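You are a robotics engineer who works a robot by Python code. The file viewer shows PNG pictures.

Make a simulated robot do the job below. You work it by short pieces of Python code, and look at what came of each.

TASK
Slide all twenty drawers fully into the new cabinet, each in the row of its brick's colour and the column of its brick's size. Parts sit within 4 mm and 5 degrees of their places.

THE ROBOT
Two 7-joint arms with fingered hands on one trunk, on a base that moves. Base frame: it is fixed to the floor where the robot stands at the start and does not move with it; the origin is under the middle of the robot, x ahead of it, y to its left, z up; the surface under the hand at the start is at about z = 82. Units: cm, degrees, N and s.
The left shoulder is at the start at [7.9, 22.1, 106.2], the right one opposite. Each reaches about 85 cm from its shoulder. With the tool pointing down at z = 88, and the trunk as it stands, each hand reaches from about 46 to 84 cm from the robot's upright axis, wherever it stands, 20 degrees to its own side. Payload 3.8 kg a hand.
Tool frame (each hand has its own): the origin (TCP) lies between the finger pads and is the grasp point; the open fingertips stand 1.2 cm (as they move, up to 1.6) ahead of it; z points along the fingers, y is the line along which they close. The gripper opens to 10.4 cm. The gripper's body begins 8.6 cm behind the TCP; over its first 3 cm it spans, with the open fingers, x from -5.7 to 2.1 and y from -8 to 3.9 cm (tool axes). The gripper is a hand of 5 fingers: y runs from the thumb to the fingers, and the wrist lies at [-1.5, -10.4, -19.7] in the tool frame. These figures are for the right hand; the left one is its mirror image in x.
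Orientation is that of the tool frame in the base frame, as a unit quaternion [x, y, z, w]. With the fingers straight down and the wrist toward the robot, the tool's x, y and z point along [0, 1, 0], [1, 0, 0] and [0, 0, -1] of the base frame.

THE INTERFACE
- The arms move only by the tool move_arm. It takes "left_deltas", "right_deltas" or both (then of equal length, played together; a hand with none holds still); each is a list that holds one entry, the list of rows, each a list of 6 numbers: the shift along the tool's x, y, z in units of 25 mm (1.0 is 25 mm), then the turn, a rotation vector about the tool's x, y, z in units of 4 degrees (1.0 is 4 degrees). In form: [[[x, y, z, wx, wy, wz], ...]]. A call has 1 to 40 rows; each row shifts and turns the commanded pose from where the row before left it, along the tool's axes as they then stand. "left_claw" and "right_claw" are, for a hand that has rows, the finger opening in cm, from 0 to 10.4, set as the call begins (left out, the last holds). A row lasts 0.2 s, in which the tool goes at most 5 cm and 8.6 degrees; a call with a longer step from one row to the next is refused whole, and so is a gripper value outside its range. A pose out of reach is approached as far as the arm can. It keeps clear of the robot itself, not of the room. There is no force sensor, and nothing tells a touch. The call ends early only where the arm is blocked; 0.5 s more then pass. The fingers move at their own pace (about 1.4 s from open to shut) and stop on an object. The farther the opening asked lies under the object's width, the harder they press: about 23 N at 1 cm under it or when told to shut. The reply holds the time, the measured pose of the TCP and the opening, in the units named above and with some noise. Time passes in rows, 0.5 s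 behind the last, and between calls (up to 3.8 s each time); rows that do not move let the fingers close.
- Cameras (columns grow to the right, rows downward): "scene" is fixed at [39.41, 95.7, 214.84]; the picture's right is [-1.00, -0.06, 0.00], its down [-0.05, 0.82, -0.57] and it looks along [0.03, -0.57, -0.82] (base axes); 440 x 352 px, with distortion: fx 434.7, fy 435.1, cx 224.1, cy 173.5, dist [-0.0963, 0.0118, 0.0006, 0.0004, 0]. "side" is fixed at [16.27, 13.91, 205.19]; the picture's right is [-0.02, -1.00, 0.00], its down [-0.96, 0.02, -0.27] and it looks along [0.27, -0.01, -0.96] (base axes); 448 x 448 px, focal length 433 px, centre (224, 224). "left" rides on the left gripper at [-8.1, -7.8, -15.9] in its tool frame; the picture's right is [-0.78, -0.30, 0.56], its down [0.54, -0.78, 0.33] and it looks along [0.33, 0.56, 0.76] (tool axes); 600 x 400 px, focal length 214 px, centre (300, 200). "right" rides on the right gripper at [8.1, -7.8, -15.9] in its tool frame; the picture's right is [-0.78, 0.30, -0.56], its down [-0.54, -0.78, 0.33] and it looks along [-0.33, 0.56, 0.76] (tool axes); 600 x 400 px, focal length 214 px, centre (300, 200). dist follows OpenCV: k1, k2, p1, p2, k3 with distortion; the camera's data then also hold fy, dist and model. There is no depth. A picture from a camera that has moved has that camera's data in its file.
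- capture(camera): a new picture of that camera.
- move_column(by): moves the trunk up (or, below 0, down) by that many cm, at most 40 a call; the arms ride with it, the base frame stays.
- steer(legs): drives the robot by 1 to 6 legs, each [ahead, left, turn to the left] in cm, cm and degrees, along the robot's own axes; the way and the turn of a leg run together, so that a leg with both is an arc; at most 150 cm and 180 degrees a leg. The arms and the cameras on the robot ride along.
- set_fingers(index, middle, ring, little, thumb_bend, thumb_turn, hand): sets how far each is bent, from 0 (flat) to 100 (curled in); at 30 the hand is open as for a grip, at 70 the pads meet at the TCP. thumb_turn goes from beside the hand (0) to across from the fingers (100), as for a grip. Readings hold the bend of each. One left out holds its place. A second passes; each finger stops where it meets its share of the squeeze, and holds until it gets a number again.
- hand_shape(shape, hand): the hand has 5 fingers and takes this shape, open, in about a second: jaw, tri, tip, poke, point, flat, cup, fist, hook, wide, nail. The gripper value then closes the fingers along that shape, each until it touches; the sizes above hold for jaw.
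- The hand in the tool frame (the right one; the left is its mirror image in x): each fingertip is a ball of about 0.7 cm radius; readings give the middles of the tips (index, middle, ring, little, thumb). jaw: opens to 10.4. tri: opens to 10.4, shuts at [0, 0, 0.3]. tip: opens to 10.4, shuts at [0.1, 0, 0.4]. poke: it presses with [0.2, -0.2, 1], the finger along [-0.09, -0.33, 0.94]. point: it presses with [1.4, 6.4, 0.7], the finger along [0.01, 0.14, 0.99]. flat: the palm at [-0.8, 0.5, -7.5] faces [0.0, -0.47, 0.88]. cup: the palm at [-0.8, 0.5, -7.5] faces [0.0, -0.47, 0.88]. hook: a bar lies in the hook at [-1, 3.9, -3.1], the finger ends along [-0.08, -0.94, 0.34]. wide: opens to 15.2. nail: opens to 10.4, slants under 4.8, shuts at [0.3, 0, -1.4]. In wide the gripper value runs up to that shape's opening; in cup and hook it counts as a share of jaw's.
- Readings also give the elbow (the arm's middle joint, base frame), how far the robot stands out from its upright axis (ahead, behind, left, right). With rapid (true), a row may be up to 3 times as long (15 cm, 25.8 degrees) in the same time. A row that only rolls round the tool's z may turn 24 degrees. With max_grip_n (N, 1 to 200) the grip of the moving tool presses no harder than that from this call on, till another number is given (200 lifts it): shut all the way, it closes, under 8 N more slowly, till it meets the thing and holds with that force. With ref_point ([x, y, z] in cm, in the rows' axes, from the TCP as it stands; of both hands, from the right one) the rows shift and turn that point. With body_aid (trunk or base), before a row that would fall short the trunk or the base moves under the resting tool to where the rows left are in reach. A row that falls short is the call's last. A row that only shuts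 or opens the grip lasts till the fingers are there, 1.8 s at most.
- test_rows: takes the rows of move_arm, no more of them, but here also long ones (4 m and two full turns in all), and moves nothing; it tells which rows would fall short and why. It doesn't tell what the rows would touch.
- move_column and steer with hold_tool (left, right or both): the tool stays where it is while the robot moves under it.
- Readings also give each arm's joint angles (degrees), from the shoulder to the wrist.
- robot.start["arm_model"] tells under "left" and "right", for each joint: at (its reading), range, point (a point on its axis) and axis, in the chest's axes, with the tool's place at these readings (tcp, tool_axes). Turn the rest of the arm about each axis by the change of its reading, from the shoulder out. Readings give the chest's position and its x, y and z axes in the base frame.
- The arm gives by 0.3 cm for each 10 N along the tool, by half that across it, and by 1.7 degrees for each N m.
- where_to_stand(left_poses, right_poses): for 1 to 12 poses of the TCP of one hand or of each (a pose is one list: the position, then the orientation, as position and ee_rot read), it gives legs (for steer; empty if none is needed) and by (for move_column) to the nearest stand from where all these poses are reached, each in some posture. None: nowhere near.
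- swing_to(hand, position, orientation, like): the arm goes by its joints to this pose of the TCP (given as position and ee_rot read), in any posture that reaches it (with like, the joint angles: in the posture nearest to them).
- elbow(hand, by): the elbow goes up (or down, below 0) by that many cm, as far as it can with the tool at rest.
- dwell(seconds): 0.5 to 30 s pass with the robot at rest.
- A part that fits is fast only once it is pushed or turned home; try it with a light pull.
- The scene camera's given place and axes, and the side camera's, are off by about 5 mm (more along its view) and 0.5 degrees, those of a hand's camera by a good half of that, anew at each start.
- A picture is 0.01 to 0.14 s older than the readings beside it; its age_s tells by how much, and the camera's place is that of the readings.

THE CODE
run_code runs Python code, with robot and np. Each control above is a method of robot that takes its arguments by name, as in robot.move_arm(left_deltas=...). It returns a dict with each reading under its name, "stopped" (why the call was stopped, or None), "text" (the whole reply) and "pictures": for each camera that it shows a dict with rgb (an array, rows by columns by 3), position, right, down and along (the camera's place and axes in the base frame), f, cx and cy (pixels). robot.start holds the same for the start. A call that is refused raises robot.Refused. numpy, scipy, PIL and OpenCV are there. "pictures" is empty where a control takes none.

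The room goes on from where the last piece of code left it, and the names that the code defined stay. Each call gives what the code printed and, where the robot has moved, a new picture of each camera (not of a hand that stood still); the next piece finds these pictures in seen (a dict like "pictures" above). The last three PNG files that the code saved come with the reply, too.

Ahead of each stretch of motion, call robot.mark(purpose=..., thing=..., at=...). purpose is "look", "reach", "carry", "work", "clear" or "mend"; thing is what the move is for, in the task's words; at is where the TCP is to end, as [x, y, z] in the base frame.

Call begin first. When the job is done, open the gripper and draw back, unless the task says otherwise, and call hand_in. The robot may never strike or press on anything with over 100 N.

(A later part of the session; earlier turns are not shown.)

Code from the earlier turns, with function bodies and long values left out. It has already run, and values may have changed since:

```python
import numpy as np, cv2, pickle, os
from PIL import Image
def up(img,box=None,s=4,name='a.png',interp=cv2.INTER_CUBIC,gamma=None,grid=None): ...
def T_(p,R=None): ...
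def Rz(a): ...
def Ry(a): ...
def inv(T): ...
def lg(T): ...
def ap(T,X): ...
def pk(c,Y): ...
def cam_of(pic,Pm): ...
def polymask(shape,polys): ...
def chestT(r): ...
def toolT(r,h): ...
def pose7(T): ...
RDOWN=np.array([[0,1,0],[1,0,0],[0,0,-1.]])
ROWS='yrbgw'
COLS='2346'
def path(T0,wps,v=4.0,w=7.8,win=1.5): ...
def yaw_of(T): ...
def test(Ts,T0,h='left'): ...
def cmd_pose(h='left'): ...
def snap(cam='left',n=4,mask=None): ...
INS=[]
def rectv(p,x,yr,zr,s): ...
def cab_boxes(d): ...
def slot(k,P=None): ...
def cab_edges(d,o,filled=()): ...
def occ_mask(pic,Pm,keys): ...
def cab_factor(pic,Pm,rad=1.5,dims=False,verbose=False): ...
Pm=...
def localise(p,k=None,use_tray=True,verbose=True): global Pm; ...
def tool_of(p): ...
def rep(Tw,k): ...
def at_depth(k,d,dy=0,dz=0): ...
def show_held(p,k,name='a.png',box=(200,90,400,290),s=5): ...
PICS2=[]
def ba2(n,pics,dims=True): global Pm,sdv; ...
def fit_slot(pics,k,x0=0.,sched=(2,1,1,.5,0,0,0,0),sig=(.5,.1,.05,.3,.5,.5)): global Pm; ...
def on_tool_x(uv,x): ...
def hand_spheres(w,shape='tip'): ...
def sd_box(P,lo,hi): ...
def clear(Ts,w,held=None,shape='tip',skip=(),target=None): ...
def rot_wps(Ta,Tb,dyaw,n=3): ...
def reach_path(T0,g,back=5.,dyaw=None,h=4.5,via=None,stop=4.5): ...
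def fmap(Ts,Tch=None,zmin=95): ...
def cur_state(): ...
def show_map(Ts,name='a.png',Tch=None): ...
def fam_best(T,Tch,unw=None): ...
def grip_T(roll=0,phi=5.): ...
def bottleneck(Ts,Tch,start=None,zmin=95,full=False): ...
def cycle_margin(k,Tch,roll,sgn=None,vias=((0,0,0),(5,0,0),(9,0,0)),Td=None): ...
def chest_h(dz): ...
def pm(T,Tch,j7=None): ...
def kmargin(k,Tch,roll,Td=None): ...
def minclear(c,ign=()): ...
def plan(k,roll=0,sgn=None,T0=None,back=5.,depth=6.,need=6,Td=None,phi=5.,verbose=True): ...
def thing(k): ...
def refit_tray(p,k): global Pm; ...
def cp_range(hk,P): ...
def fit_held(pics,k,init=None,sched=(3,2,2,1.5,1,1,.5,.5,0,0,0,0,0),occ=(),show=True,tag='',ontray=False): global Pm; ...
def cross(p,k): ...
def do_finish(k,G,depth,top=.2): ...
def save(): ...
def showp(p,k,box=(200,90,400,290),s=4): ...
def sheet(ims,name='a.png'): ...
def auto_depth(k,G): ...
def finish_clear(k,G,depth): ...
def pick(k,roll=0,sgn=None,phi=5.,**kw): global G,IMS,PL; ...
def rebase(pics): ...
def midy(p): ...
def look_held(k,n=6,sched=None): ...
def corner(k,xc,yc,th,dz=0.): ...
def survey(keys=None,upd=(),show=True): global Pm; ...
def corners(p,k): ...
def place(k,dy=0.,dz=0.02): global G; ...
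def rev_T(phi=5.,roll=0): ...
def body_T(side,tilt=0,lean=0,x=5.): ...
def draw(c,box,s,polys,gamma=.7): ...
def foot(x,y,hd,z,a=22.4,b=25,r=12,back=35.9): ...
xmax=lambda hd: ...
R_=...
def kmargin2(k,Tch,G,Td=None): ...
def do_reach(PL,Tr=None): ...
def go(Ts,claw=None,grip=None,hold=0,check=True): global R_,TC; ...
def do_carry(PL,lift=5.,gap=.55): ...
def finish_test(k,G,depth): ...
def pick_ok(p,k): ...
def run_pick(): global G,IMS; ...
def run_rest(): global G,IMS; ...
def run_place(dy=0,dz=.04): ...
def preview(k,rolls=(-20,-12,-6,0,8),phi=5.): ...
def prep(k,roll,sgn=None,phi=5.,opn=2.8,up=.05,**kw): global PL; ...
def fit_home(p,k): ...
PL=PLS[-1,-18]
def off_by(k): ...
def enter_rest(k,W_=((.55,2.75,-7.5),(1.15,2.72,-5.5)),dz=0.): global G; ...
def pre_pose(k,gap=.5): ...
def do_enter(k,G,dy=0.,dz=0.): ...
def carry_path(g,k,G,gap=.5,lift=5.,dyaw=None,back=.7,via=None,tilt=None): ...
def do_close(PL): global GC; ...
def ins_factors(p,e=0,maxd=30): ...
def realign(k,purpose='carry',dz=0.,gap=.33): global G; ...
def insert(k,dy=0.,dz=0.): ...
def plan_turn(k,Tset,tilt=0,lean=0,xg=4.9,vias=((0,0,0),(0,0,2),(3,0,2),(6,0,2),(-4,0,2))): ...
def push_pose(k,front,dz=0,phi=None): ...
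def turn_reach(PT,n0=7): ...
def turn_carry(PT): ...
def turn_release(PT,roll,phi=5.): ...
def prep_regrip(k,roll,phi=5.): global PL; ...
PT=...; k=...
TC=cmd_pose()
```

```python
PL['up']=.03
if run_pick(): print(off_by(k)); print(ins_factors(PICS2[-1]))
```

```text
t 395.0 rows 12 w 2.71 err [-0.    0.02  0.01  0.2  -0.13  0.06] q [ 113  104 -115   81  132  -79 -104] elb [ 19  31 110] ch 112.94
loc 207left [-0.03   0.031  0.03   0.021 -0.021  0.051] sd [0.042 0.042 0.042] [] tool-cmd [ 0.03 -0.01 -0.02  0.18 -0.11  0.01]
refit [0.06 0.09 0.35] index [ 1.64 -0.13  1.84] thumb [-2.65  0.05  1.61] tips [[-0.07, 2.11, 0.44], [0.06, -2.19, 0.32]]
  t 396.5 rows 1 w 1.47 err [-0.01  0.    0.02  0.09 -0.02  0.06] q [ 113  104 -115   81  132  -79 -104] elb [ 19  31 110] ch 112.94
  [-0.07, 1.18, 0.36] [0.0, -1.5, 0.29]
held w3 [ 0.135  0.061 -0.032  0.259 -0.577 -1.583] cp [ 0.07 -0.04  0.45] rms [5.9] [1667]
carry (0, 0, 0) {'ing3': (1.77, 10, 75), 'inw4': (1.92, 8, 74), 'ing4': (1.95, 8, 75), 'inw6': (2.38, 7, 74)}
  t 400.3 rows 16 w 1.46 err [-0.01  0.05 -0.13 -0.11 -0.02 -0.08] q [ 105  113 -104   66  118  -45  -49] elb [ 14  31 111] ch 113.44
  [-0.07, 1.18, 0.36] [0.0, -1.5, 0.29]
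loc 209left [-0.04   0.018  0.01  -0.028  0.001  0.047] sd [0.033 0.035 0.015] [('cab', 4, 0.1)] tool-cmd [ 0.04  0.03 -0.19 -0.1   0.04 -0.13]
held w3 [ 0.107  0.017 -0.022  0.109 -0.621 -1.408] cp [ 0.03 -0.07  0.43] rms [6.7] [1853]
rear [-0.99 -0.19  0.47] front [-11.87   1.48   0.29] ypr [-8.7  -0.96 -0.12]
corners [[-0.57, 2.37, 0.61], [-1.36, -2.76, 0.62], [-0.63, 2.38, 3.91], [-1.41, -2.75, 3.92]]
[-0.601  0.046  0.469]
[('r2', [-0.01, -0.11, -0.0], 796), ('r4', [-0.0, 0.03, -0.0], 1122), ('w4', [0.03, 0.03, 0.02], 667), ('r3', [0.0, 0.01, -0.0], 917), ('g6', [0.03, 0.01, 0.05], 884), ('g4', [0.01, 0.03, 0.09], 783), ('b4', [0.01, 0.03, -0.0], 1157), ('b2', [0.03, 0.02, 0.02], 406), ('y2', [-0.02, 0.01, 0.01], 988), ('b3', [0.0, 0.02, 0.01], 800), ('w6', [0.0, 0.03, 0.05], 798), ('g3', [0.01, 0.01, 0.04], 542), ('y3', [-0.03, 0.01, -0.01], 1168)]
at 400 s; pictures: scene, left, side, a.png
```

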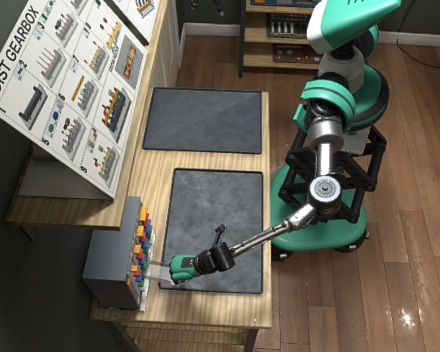

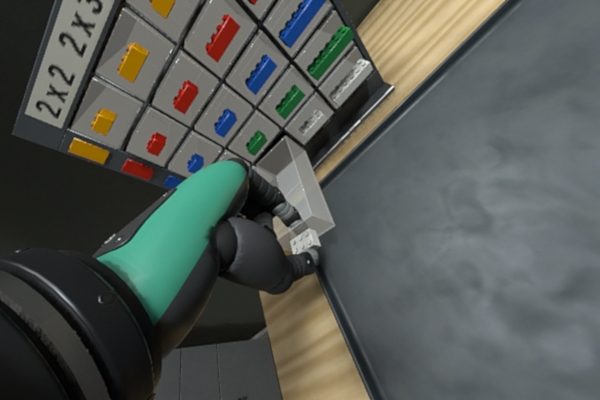

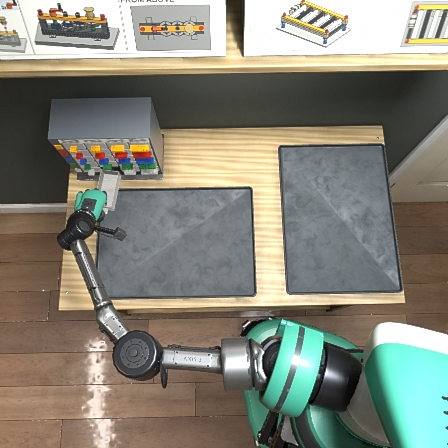

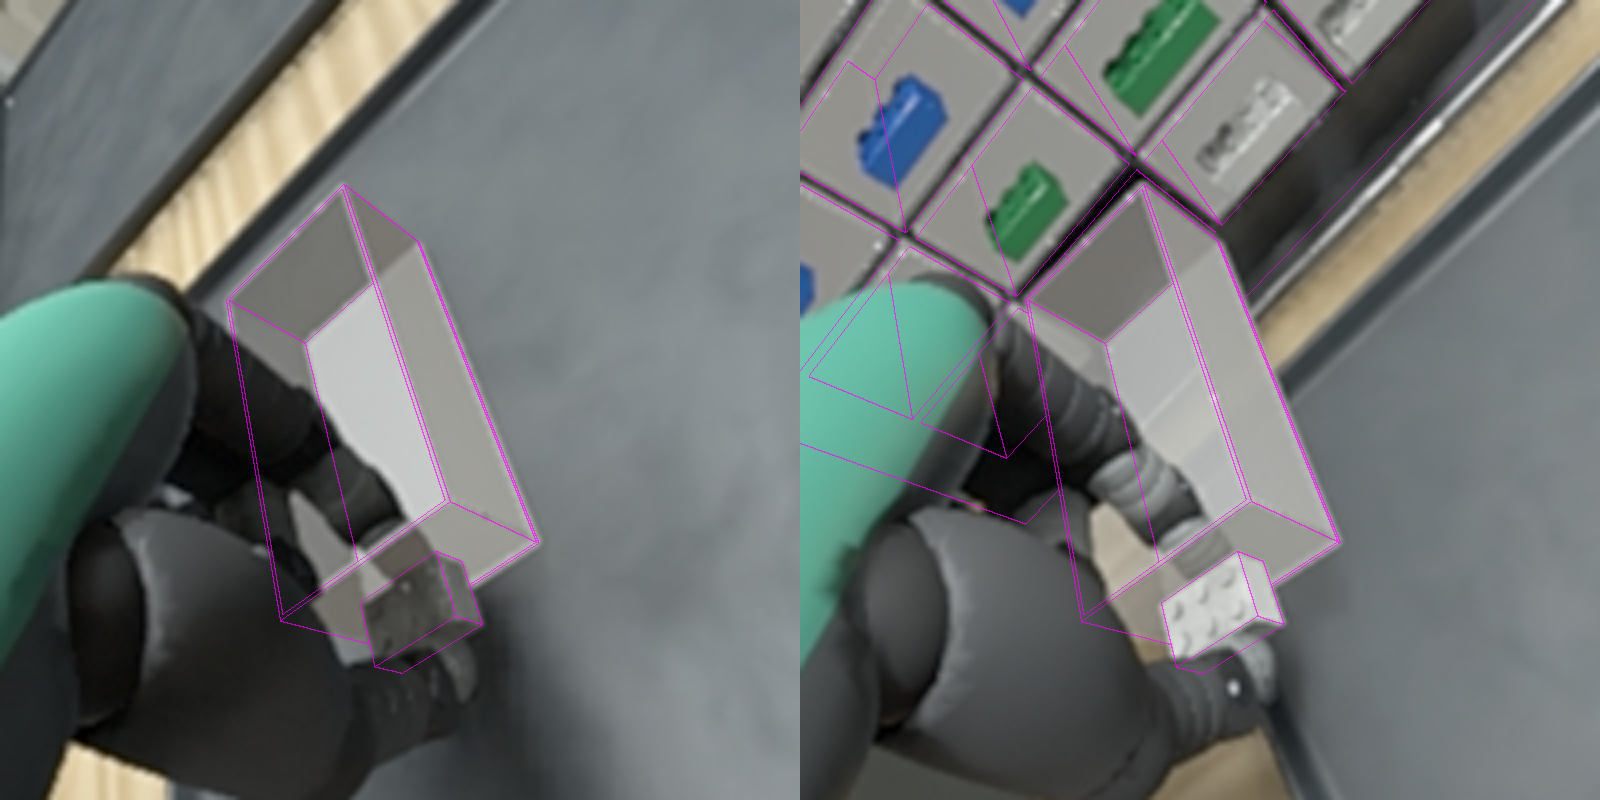

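```python
ok=insert(k,0,0.01)
if ok:
    p=PICS2[-1]
    for j in INS:
        try: fit_home(p,j)
        except Exception as e: print(j,e)
```

```text
t 400.9 rows 1 w 1.46 err [-0.05 -0.1  -0.11  0.02  0.18  0.06] q [ 104  112 -104   65  118  -46  -49] elb [ 14  31 112] ch 113.44
  [-0.07, 1.18, 0.36] [0.0, -1.5, 0.29]
loc 210left [-0.101 -0.045  0.011 -0.033 -0.028 -0.022] sd [0.032 0.033 0.015] [('cab', 7, 0.11)] tool-cmd [ 0.04 -0.11 -0.03  0.05  0.21  0.08]
held w3 [ 0.106  0.021 -0.022  0.157 -0.651 -1.399] cp [ 0.03 -0.07  0.43] rms [5.8] [1808]
rear [-0.87 -0.22 -0.2 ] front [-11.74   1.53  -0.18] ypr [-9.17  0.15  0.23]
corners [[-0.46, 2.34, -0.05], [-1.29, -2.78, -0.07], [-0.45, 2.33, 3.24], [-1.28, -2.79, 3.22]]
off [-0.455  0.006 -0.194]
5.4 every row is in reach
  t 402.2 rows 4 w 1.53 err [ 0.08 -0.55 -0.07  0.39 -0.29 -0.09] q [ 103  110 -103   64  116  -44  -44] elb [ 15  31 112] ch 113.5
  [-0.23, 0.77, 0.13] [-0.15, -2.24, 0.4]
loc 211left [ 0.001 -0.061  0.004  0.028  0.018 -0.031] sd [0.032 0.032 0.014] [('cab', 6, 0.15)] tool-cmd [ 0.1  -0.6  -0.11  0.28 -0.24 -0.1 ]
held w3 [-0.504 -0.212 -0.177 -2.496 -0.291 -3.36 ] cp [-0.12 -0.68  0.51] rms [7.3] [1952]
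rear [-0.2  -0.16 -0.18] front [-11.11   1.33  -0.09] ypr [-7.8   0.47 -3.15]
NOT SURE [[0.15, 2.41, 1.47], [-0.56, -2.73, 1.75]]
at 402 s; pictures: scene, left, side, a.png
```

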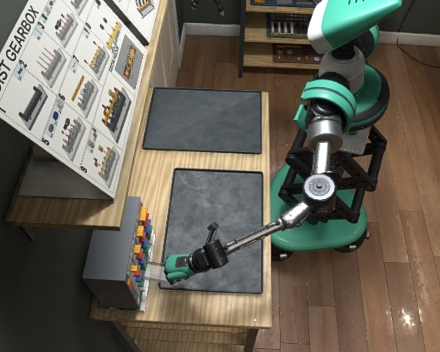

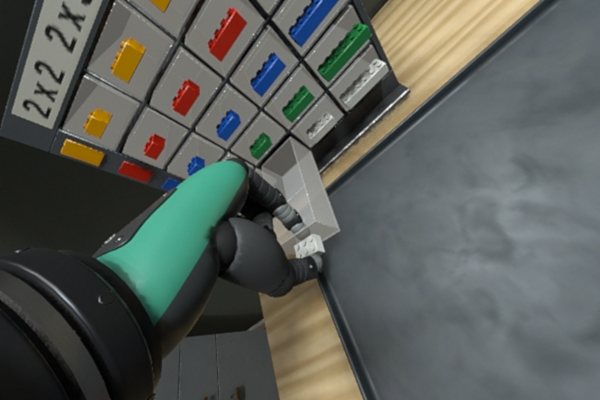

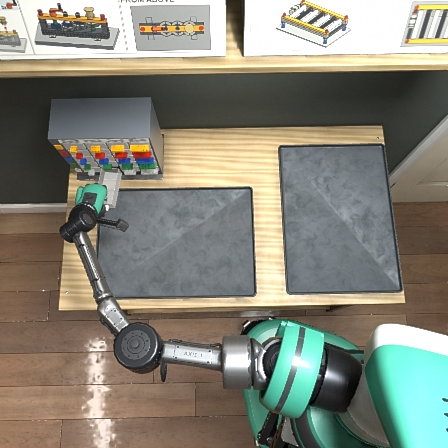

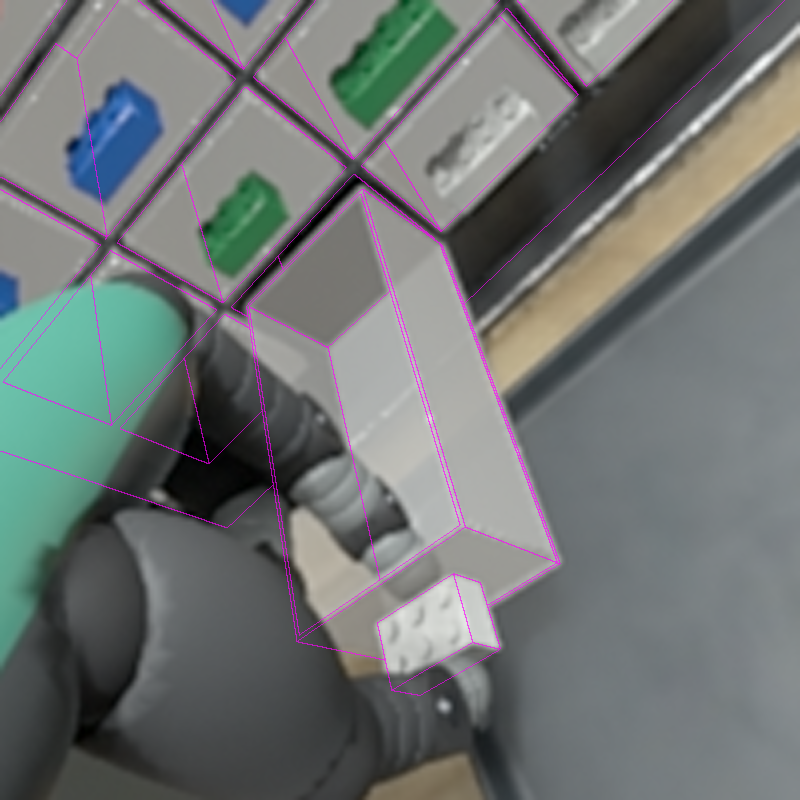

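```python
Tb=T_([-1.75,-.1,.1])@TC
robot.mark(purpose='mend',thing=thing(k),at=pose7(Tb)[:3])
r=go([T_([-1.1,0,0])@TC,Tb],check=False); print(r['left_fingertips'][0],r['left_fingertips'][4])
p,G=look_held(k); corners(p,k); print(off_by(k)); print(ins_factors(p)); sheet([showp(p,k,s=5)])
```

```text
t 403.1 rows 2 w 1.46 err [-0.01 -0.05 -0.09 -0.11 -0.11  0.14] q [ 101  112 -103   68  116  -42  -44] elb [ 14  31 113] ch 114.2
[-0.08, 1.31, 0.33] [-0.03, -1.61, 0.13]
loc 212left [-0.041  0.066  0.071 -0.012 -0.015  0.111] sd [0.032 0.033 0.015] [('cab', 7, 0.07)] tool-cmd [-0.08 -0.04 -0.02  0.   -0.07  0.11]
held w3 [-0.024 -0.125 -0.178 -0.018  3.424 -1.09 ] cp [-0.13 -0.09  0.52] rms [12.2] [1647]
rear [-0.81 -0.12 -0.83] front [-11.74   0.99  -0.06] ypr [-5.79  4.03 -0.49]
corners [[-0.67, 2.46, -0.71], [-1.19, -2.7, -0.67], [-0.43, 2.46, 2.58], [-0.95, -2.7, 2.62]]
[-0.549  0.13  -0.857]
[('r2', [-0.03, -0.09, 0.01], 824), ('r4', [-0.05, 0.01, 0.01], 1214), ('w4', [-0.02, 0.02, -0.04], 797), ('r3', [-0.01, 0.01, 0.0], 1063), ('g6', [-0.04, 0.02, 0.0], 1192), ('g4', [-0.01, -0.0, -0.02], 965), ('b4', [-0.01, 0.01, 0.0], 1314), ('b2', [-0.01, 0.01, -0.0], 558), ('y2', [-0.07, -0.02, 0.01], 1081), ('b3', [-0.01, 0.01, -0.0], 876), ('w6', [-0.04, 0.01, -0.01], 962), ('g3', [0.01, 0.01, -0.03], 666), ('y3', [-0.05, -0.01, 0.0], 1253)]
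at 403 s; pictures: scene, left, side, a.png
```

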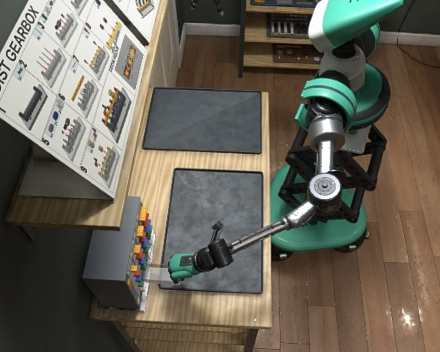

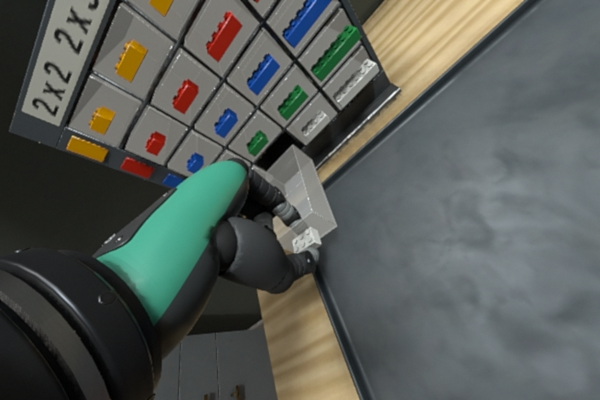

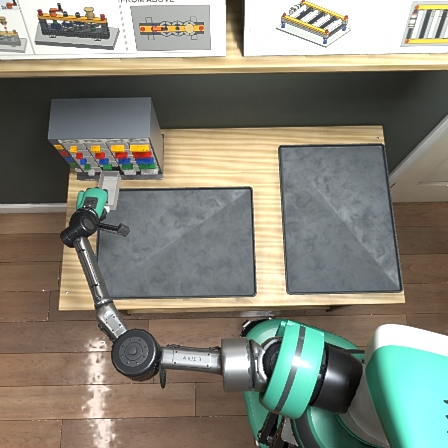

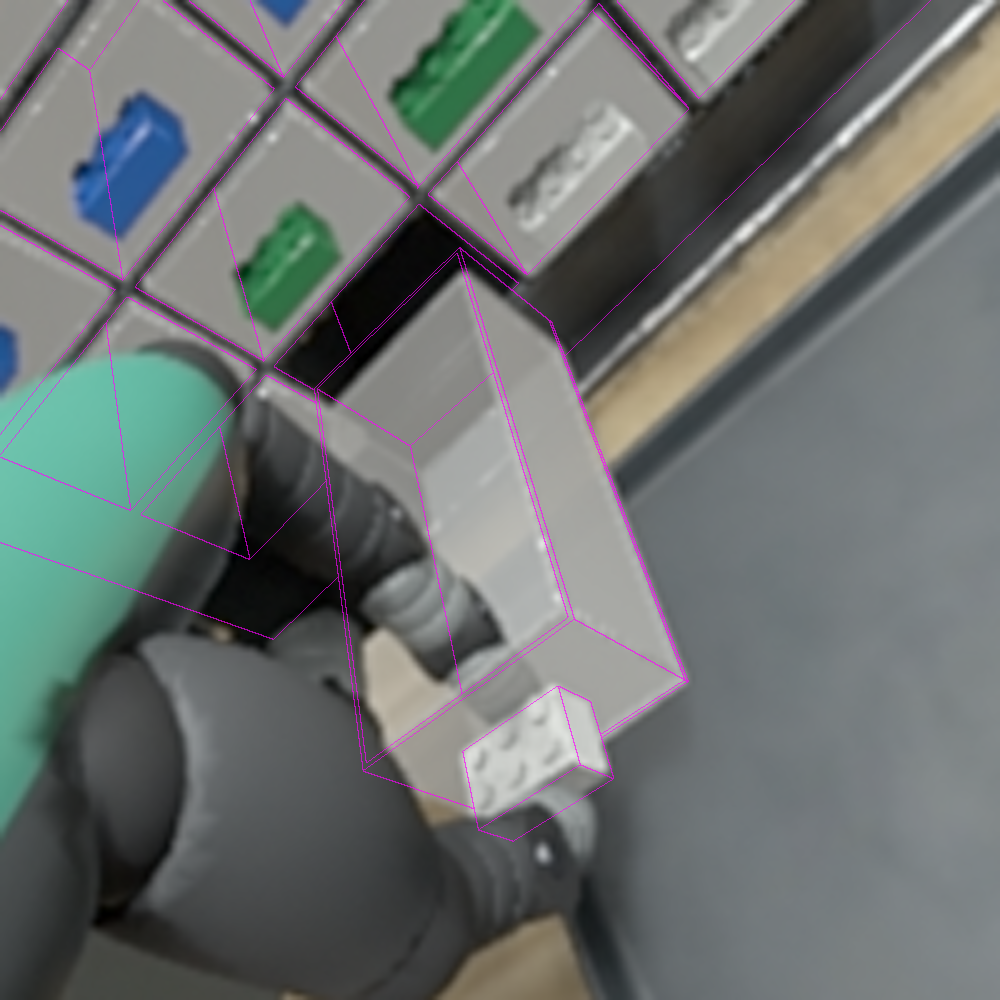

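```python
Pm['h'+k]=Pm['h'+k]+np.array([0,0,0,0,5.,1.5])
p,G=look_held(k,sched=(3,2,2,1.5,1,1,.5,.5,0,0,0,0,0,0)); corners(p,k); print(off_by(k)); cross(p,k); sheet([showp(p,k,s=5)]); print(R_['left_fingertips'],auto_depth(k,G))
```

```text
loc 213left [-0.041  0.066  0.071 -0.011 -0.015  0.111] sd [0.032 0.033 0.015] [('cab', 7, 0.07)] tool-cmd [-0.08 -0.04 -0.02  0.   -0.07  0.11]
held w3 [-0.109 -0.11  -0.174 -1.265  7.477  0.922] cp [-0.09 -0.05  0.48] rms [6.4] [1695]
rear [-0.83  0.3  -1.62] front [-11.7    1.04  -0.07] ypr [-3.88  8.1  -1.64]
corners [[-0.9, 2.86, -1.54], [-1.23, -2.32, -1.39], [-0.43, 2.92, 1.73], [-0.76, -2.26, 1.87]]
[-0.661  0.557 -1.695]
fixed cams: rear [-0.87  0.25 -1.55] front [-11.76   1.    -0.12] ypr [-3.93  7.45 -2.3 ]
[[-0.08, 1.31, 0.33], [0.81, -0.21, -5.77], [2.41, -0.4, -6.46], [3.68, -0.59, -7.11], [-0.03, -1.61, 0.13]] 6.1
at 403 s; pictures: a.png
```

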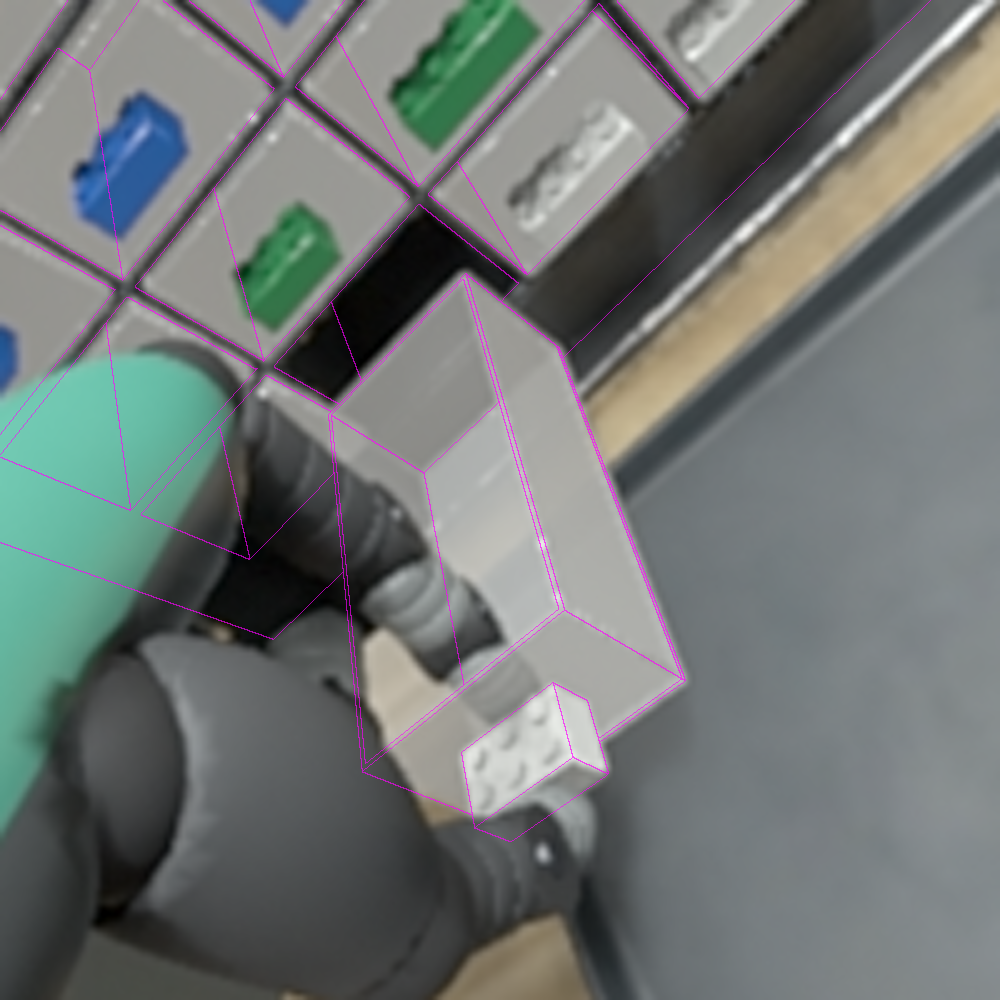

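```python
Tp=T_([0,0,.04])@pre_pose(k,.42)@G; robot.mark(purpose='mend',thing=thing(k),at=pose7(at_depth(k,PL['depth'])@G)[:3])
Ts=path(TC,[(Tp,1.2)],w=5,win=1.); print(len(Ts),clear([TC]+Ts,1.5,inv(G)))
r=go(Ts); print(r['left_fingertips'][0],r['left_fingertips'][4])
p,G=look_held(k); corners(p,k); print(off_by(k)); print(ins_factors(p)); sheet([showp(p,k,s=5)])
```

```text
3 {'cab': (0.38, 1, 75), 'ing3': (1.57, 3, 73), 'inw4': (1.63, 3, 70), 'inw2': (1.91, 0, 69)}
  t 404.0 rows 3 w 1.5 err [ 0.05  0.04 -0.   -0.03  0.1   0.03] q [ 111  116 -110   67  125  -41  -60] elb [ 12  31 110] ch 114.2
[-0.08, 1.31, 0.33] [-0.03, -1.61, 0.13]
loc 216left [ 0.089 -0.033 -0.09  -0.064  0.068  0.004] sd [0.032 0.034 0.016] [('cab', 8, 0.05)] tool-cmd [ 0.04  0.   -0.02 -0.05  0.06 -0.04]
held w3 [-0.131 -0.093 -0.179 -1.136  7.067  0.413] cp [-0.07 -0.09  0.49] rms [6.7] [1746]
rear [-0.81 -0.16  0.15] front [-11.67   1.62   0.06] ypr [-9.34 -0.49  0.26]
corners [[-0.37, 2.4, 0.31], [-1.21, -2.72, 0.28], [-0.4, 2.39, 3.6], [-1.24, -2.73, 3.58]]
[-0.386  0.065  0.167]
[('r2', [-0.05, -0.12, 0.01], 734), ('r4', [-0.05, 0.02, 0.01], 1214), ('w4', [0.01, 0.02, -0.01], 735), ('b6', [-0.02, 0.03, 0.0], 1078), ('r3', [-0.05, -0.0, 0.01], 893), ('g6', [0.01, 0.03, -0.02], 1011), ('g4', [0.01, 0.01, -0.02], 870), ('b4', [-0.02, 0.02, -0.01], 1005), ('y2', [-0.07, -0.01, -0.0], 805), ('b3', [0.01, 0.03, -0.02], 726), ('w6', [0.0, 0.02, -0.0], 850), ('g3', [0.03, 0.0, -0.02], 617), ('y3', [-0.07, -0.01, -0.0], 953)]
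at 404 s; pictures: scene, left, side, a.png
```

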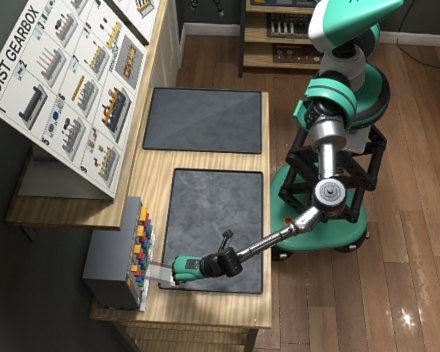

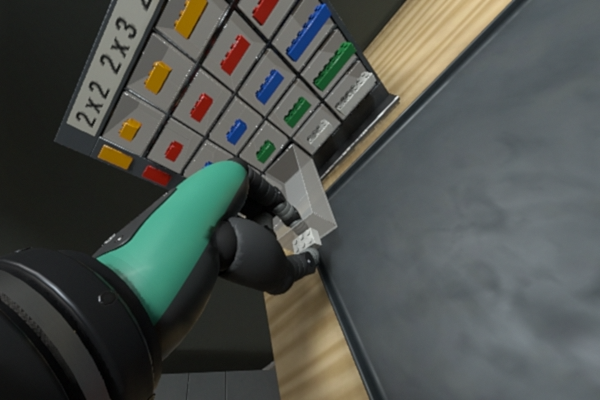

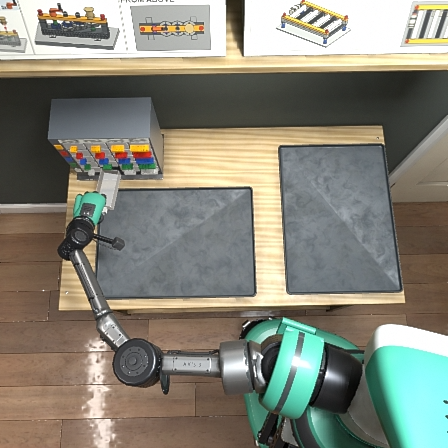

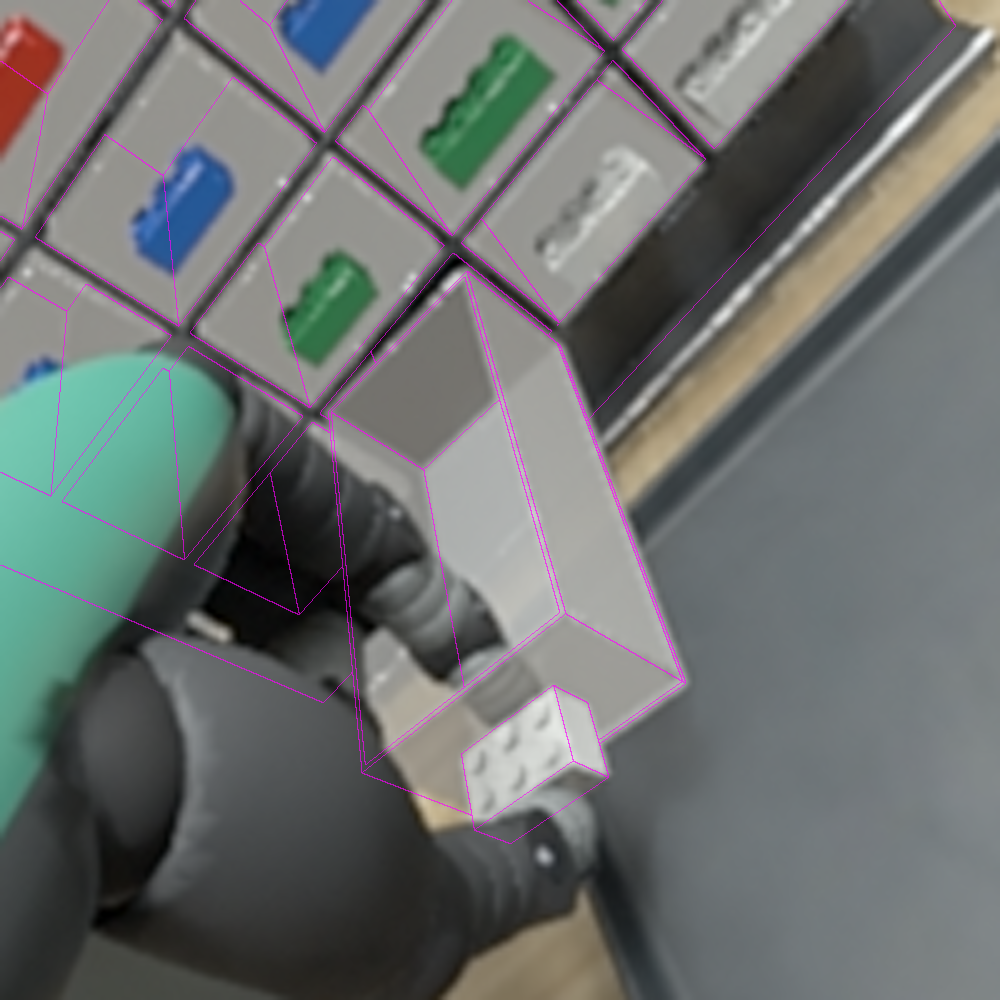

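```python
robot.mark(purpose='carry',thing=thing(k),at=pose7(at_depth(k,PL['depth'])@G)[:3])
r=go([corner(k,x,y,th,.02)@G for x,y,th in((-.15,2.33,-9),(.42,2.38,-9))],check=False); print(r['left_fingertips'][0],r['left_fingertips'][4])
p,G=look_held(k); corners(p,k); sheet([showp(p,k,s=5)])
```

```text
t 404.9 rows 2 w 1.5 err [-0.04  0.   -0.06  0.03  0.21 -0.03] q [ 111  114 -110   66  125  -40  -59] elb [ 13  31 110] ch 114.2
[-0.08, 1.31, 0.33] [-0.03, -1.61, 0.13]
loc 217left [ 0.012 -0.025 -0.003 -0.003  0.009 -0.013] sd [0.032 0.033 0.015] [('cab', 8, 0.06)] tool-cmd [ 0.   -0.05 -0.04  0.    0.2  -0.07]
held w3 [-0.131 -0.096 -0.18  -1.204  7.03   0.359] cp [-0.08 -0.09  0.49] rms [6.4] [1667]
rear [-0.05 -0.2   0.02] front [-10.92   1.52   0.02] ypr [-8.99  0.01  0.06]
corners [[0.36, 2.36, 0.16], [-0.45, -2.76, 0.15], [0.36, 2.36, 3.46], [-0.45, -2.77, 3.45]]
at 405 s; pictures: scene, left, side, a.png
```

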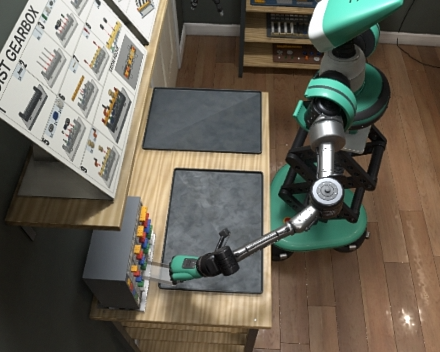

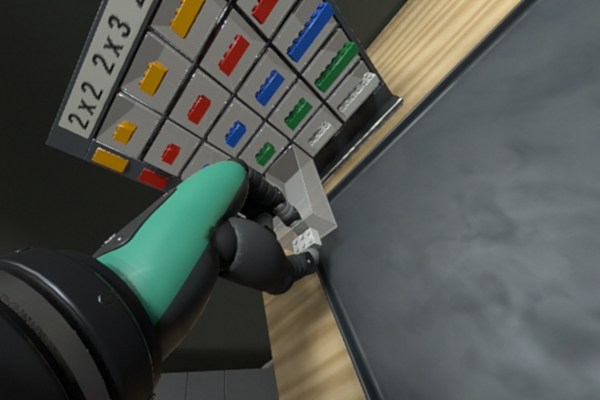

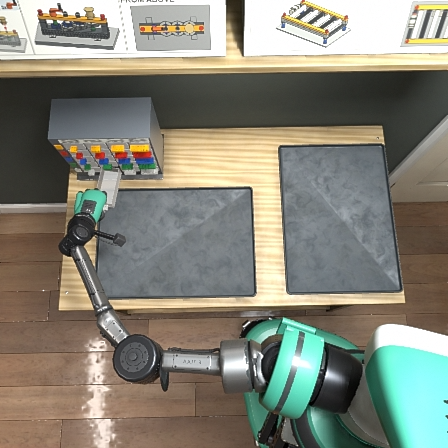

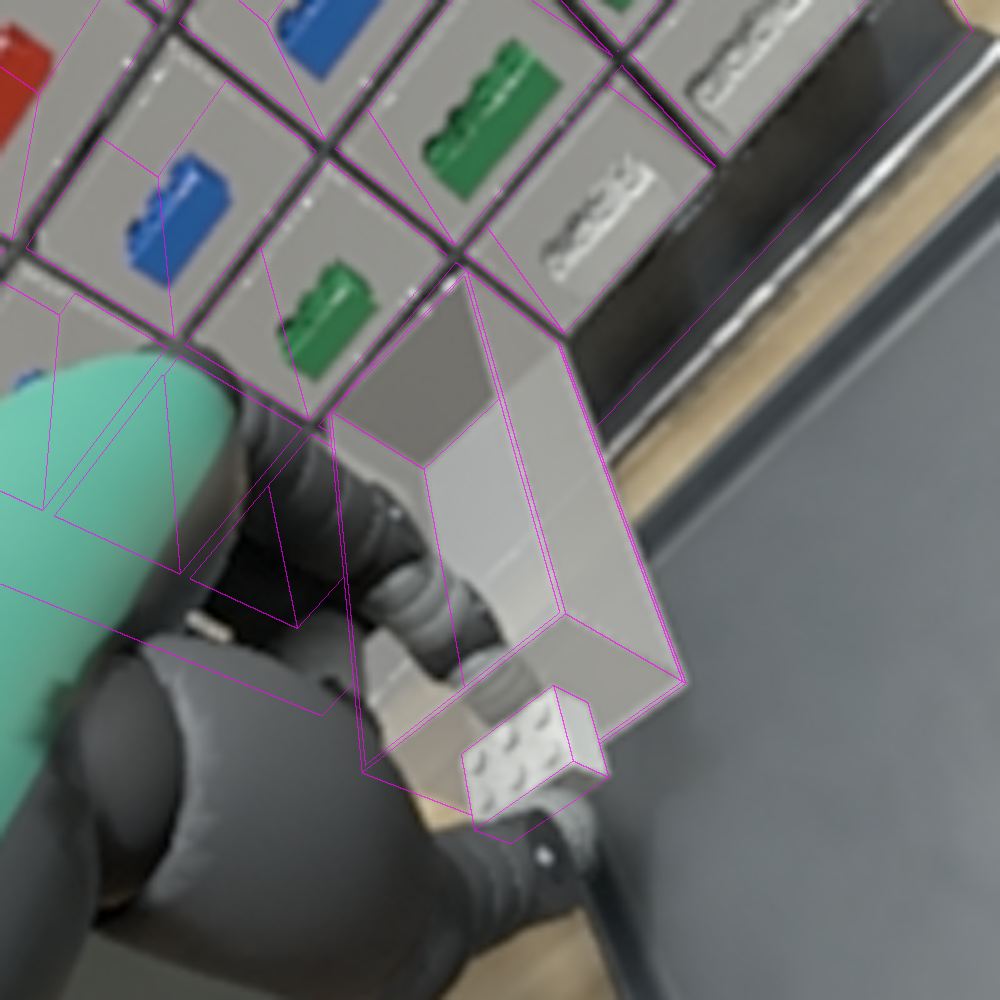

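```python
ok=enter_rest(k,((.47,2.88,-9),(1.2,2.78,-6)),0.)
if ok:
    p=PICS2[-1]
    for j in [r+c for r in ROWS for c in COLS]:
        try: fit_home(p,j)
        except Exception as e: print(j,e)
```

```text
t 405.7 rows 2 w 1.51 err [ 0.14 -0.1  -0.15  0.18  0.24  0.2 ] q [ 109  113 -109   67  123  -38  -54] elb [ 13  31 111] ch 114.2
  [-0.13, 1.18, 0.36] [-0.03, -1.61, 0.13]
loc 218left [ 0.046 -0.087 -0.022 -0.017  0.022 -0.039] sd [0.032 0.033 0.014] [('cab', 8, 0.07)] tool-cmd [ 0.09 -0.05 -0.12  0.18  0.19  0.23]
held w3 [-0.167 -0.103 -0.163 -1.243  7.301 -0.614] cp [-0.07 -0.11  0.47] rms [6.8] [1551]
rear [0.87 0.03 0.  ] front [-10.06   1.42   0.09] ypr [-7.24  0.49  0.07]
ENTERED [[1.19, 2.6, 1.79], [0.54, -2.54, 1.79]]
  t 407.1 rows 5 w 1.46 err [ 0.12 -0.03  0.02  0.09  0.05  0.02] q [ 101  106 -108   66  117  -28  -36] elb [ 17  31 113] ch 114.2
  t 409.7 rows 7 w 2.92 err [ 0.15  0.09  0.14  0.08 -0.05  0.25] q [ 128  123 -121   71  134  -30  -66] elb [ 10  30 106] ch 114.2
in slot w3 [-4.92  0.01  0.03 -0.06 -0.12 -0.15] sd [0.16 0.04 0.09] [371]
  t 411.2 rows 5 w 2.93 err [ 0.03 -0.19 -0.1   0.08 -0.01  0.1 ] q [ 139  113 -133   59  138  -30  -67] elb [ 16  30 106] ch 114.2
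tip [0.04, 2.03, 0.43] front by finger [-0.13  0.08  1.6 ]
in slot w3 [-0.21 -0.07 -0.01 -0.01  0.04  0.05] sd [0.08 0.06 0.05] [113]
in slot y2 [-0.2  -0.04 -0.08 -0.13 -0.38 -0.05] sd [0.05 0.03 0.02] [1037]
in slot y3 [-0.17 -0.02 -0.07 -0.22 -0.56 -0.07] sd [0.05 0.02 0.02] [1230]
in slot y4 [-0.1  -0.   -0.07  0.1  -0.15  0.21] sd [0.07 0.02 0.02] [913]
in slot r2 [-0.06 -0.1  -0.01 -0.07 -0.17 -0.07] sd [0.07 0.06 0.01] [660]
in slot r3 [-0.32 -0.06 -0.06 -0.15 -0.31  0.03] sd [0.07 0.03 0.01] [932]
in slot r4 [-0.2  -0.03 -0.04 -0.05 -0.39 -0.11] sd [0.04 0.01 0.01] [1340]
in slot r6 [-0.19  0.02 -0.08 -0.03 -0.28  0.47] sd [0.13 0.01 0.01] [704]
in slot b2 [-0.19  0.01  0.01 -0.    0.02  0.01] sd [0.16 0.08 0.01] [83]
in slot b3 [-0.19 -0.01 -0.02  0.17 -0.03  0.02] sd [0.07 0.03 0.01] [552]
in slot b4 [-0.13 -0.01 -0.03  0.22 -0.17  0.11] sd [0.03 0.01 0.  ] [1294]
in slot b6 [-0.11  0.02 -0.05  0.01 -0.34  0.2 ] sd [0.03 0.01 0.  ] [1605]
in slot g3 [-0.15 -0.   -0.   -0.02  0.   -0.  ] sd [0.1  0.04 0.03] [147]
in slot g4 [-0.13 -0.02 -0.    0.08 -0.1   0.01] sd [0.05 0.01 0.02] [1263]
in slot g6 [-0.18  0.04 -0.    0.16 -0.17  0.1 ] sd [0.03 0.01 0.01] [1652]
in slot w3 [-0.21 -0.05 -0.   -0.01  0.01  0.01] sd [0.05 0.05 0.03] [122]
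in slot w4 [-0.22 -0.02  0.02  0.07  0.03 -0.17] sd [0.05 0.01 0.02] [958]
in slot w6 [-0.2   0.03  0.01  0.12  0.03 -0.02] sd [0.03 0.01 0.02] [1401]
at 411 s; pictures: scene, left, side, a.png
```

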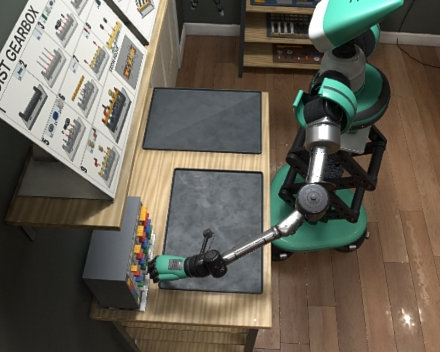

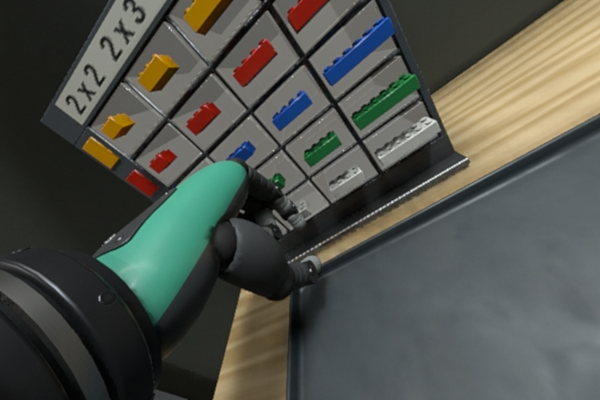

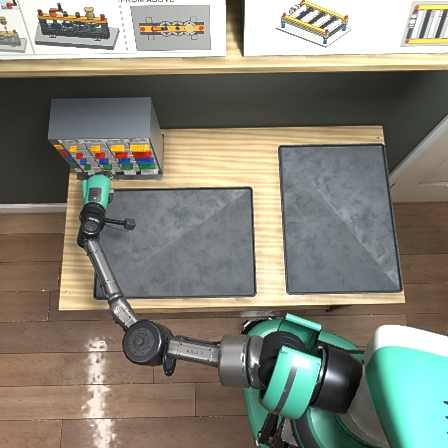

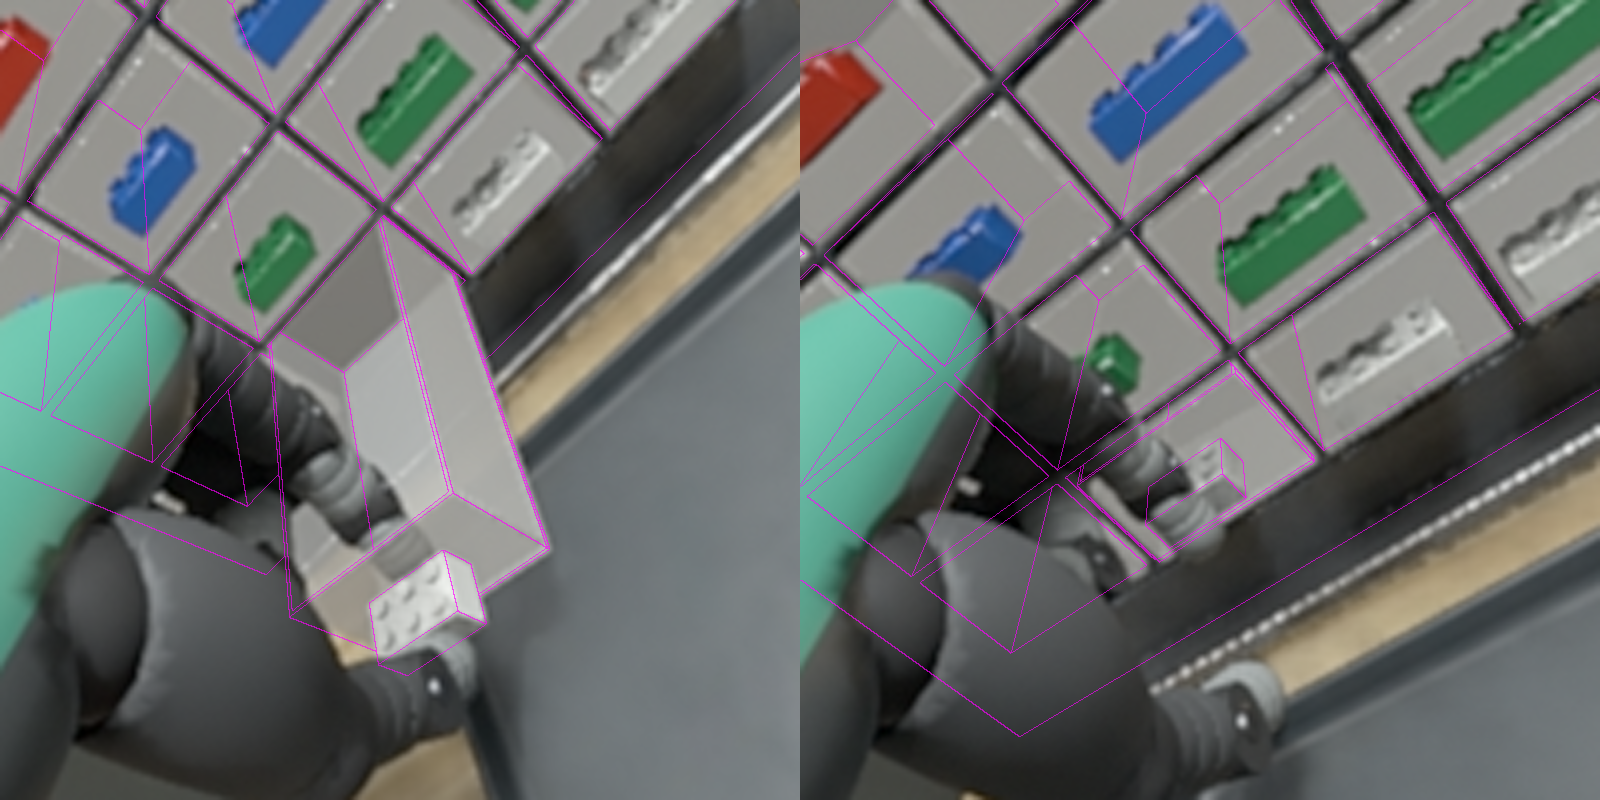

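```python
p=PICS2[-1]; Tm=inv(tool_of(p))@cam_of(p,Pm); M=cv2.dilate(polymask((400,600),[[(0,245),(95,245),(160,185),(225,156),(245,156),(282,165),(305,180),(308,200),(290,232),(295,268),(345,275),(345,330),(260,345),(200,340),(160,400),(0,400)]]),np.ones((9,9),np.uint8))
P=np.array([ap(slot(r+c),[-1.,0,1.65]) for r in ROWS for c in COLS])
for pos in[(48,46,94),(48,50,94),(46,48,92),(47,46,90),(50,50,91),(48,48,90)]:
    for phi in(5,15,25):
        T=T_(pos,Ry(-phi)@RDOWN); uv=pk(p['c'],ap(inv(T@Tm),P)); ins=(uv[:,0]>10)&(uv[:,0]<590)&(uv[:,1]>10)&(uv[:,1]<390)
        vis=ins&(M[np.clip(uv[:,1],0,399).astype(int),np.clip(uv[:,0],0,599).astype(int)]==0); print(pos,phi,vis.sum(),end=' | ')
    print()
```

```text
(48, 46, 94) 5 16 | (48, 46, 94) 15 17 | (48, 46, 94) 25 16 | 
(48, 50, 94) 5 17 | (48, 50, 94) 15 17 | (48, 50, 94) 25 18 | 
(46, 48, 92) 5 16 | (46, 48, 92) 15 17 | (46, 48, 92) 25 17 | 
(47, 46, 90) 5 16 | (47, 46, 90) 15 17 | (47, 46, 90) 25 17 | 
(50, 50, 91) 5 16 | (50, 50, 91) 15 15 | (50, 50, 91) 25 17 | 
(48, 48, 90) 5 16 | (48, 48, 90) 15 16 | (48, 48, 90) 25 17 |
at 411 s; pictures: none, as the robot has not moved
```

```python
best=[]
for pos in[(48,46,94),(48,48,97),(46,46,97),(48,50,97)]:
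    for yaw in(10,15,20,25):
      for phi in(20,28):
        T=T_(pos,Rz(yaw)@Ry(-phi)@RDOWN); uv=pk(p['c'],ap(inv(T@Tm),P)); ins=(uv[:,0]>10)&(uv[:,0]<590)&(uv[:,1]>10)&(uv[:,1]<390)
        vis=ins&(M[np.clip(uv[:,1],0,399).astype(int),np.clip(uv[:,0],0,599).astype(int)]==0); best.append((int(vis.sum()),pos,yaw,phi))
print([b for b in best if b[0]>=20])
```

```text
[(20, (48, 46, 94), 20, 28), (20, (48, 48, 97), 10, 20), (20, (48, 48, 97), 15, 20), (20, (48, 48, 97), 15, 28), (20, (48, 48, 97), 20, 20), (20, (48, 48, 97), 20, 28), (20, (48, 48, 97), 25, 28), (20, (46, 46, 97), 15, 20), (20, (46, 46, 97), 15, 28), (20, (46, 46, 97), 20, 20), (20, (46, 46, 97), 20, 28), (20, (46, 46, 97), 25, 20), (20, (46, 46, 97), 25, 28), (20, (48, 50, 97), 10, 20), (20, (48, 50, 97), 10, 28), (20, (48, 50, 97), 15, 28), (20, (48, 50, 97), 20, 28)]
at 411 s; pictures: none, as the robot has not moved
```

```python
Tf=T_((47,47,97),Rz(16)@Ry(-24)@RDOWN)
Ts=path(TC,[T_([-5,0,1.5])@TC,Tf],v=3.5); print(len(Ts),clear([TC]+Ts[:3],3.),clear(Ts[2:],10.4),test(Ts,TC))
robot.mark(purpose='clear',thing=thing('w3'),at=pose7(Tf)[:3])
go(Ts[:3]); r=go(Ts[3:],claw=10.4)
p=snap('left',8); p['mask']=M; ps=snap('side',6); pc=snap('scene',6)
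Image.fromarray(up(p['c']['rgb'],None,2,None,gamma=.7)).save('a.png')
Image.fromarray(np.hstack([up(ps['c']['rgb'],(40,90,180,200),6,None,gamma=.8),up(pc['c']['rgb'],(75,200,185,310),6,None,gamma=.8)])).save('b.png')
```

```text
7 {'inw3': (-0.25, 0, 0), 'ing3': (0.2, 0, 3), 'cab': (1.35, 0, 0), 'inb3': (1.76, 0, 5)} {'ing3': (3.25, 0, 0), 'inb3': (3.35, 0, 2), 'cab': (4.81, 0, 0), 'inr3': (5.12, 0, 2)} every row is in reach
  t 412.3 rows 3 w 3.22 err [-0.12  0.07 -0.05  0.12  0.02 -0.06] q [ 118  124 -113   77  129  -27  -54] elb [  9  30 108] ch 114.2
  t 413.6 rows 4 w 9.07 err [ 0.1   0.07  0.06 -0.24  0.1  -0.19] q [ 83 139 -93  98 122 -15 -25] elb [  2  29 119] ch 114.21
at 417 s; pictures: scene, left, side, a.png, b.png
```

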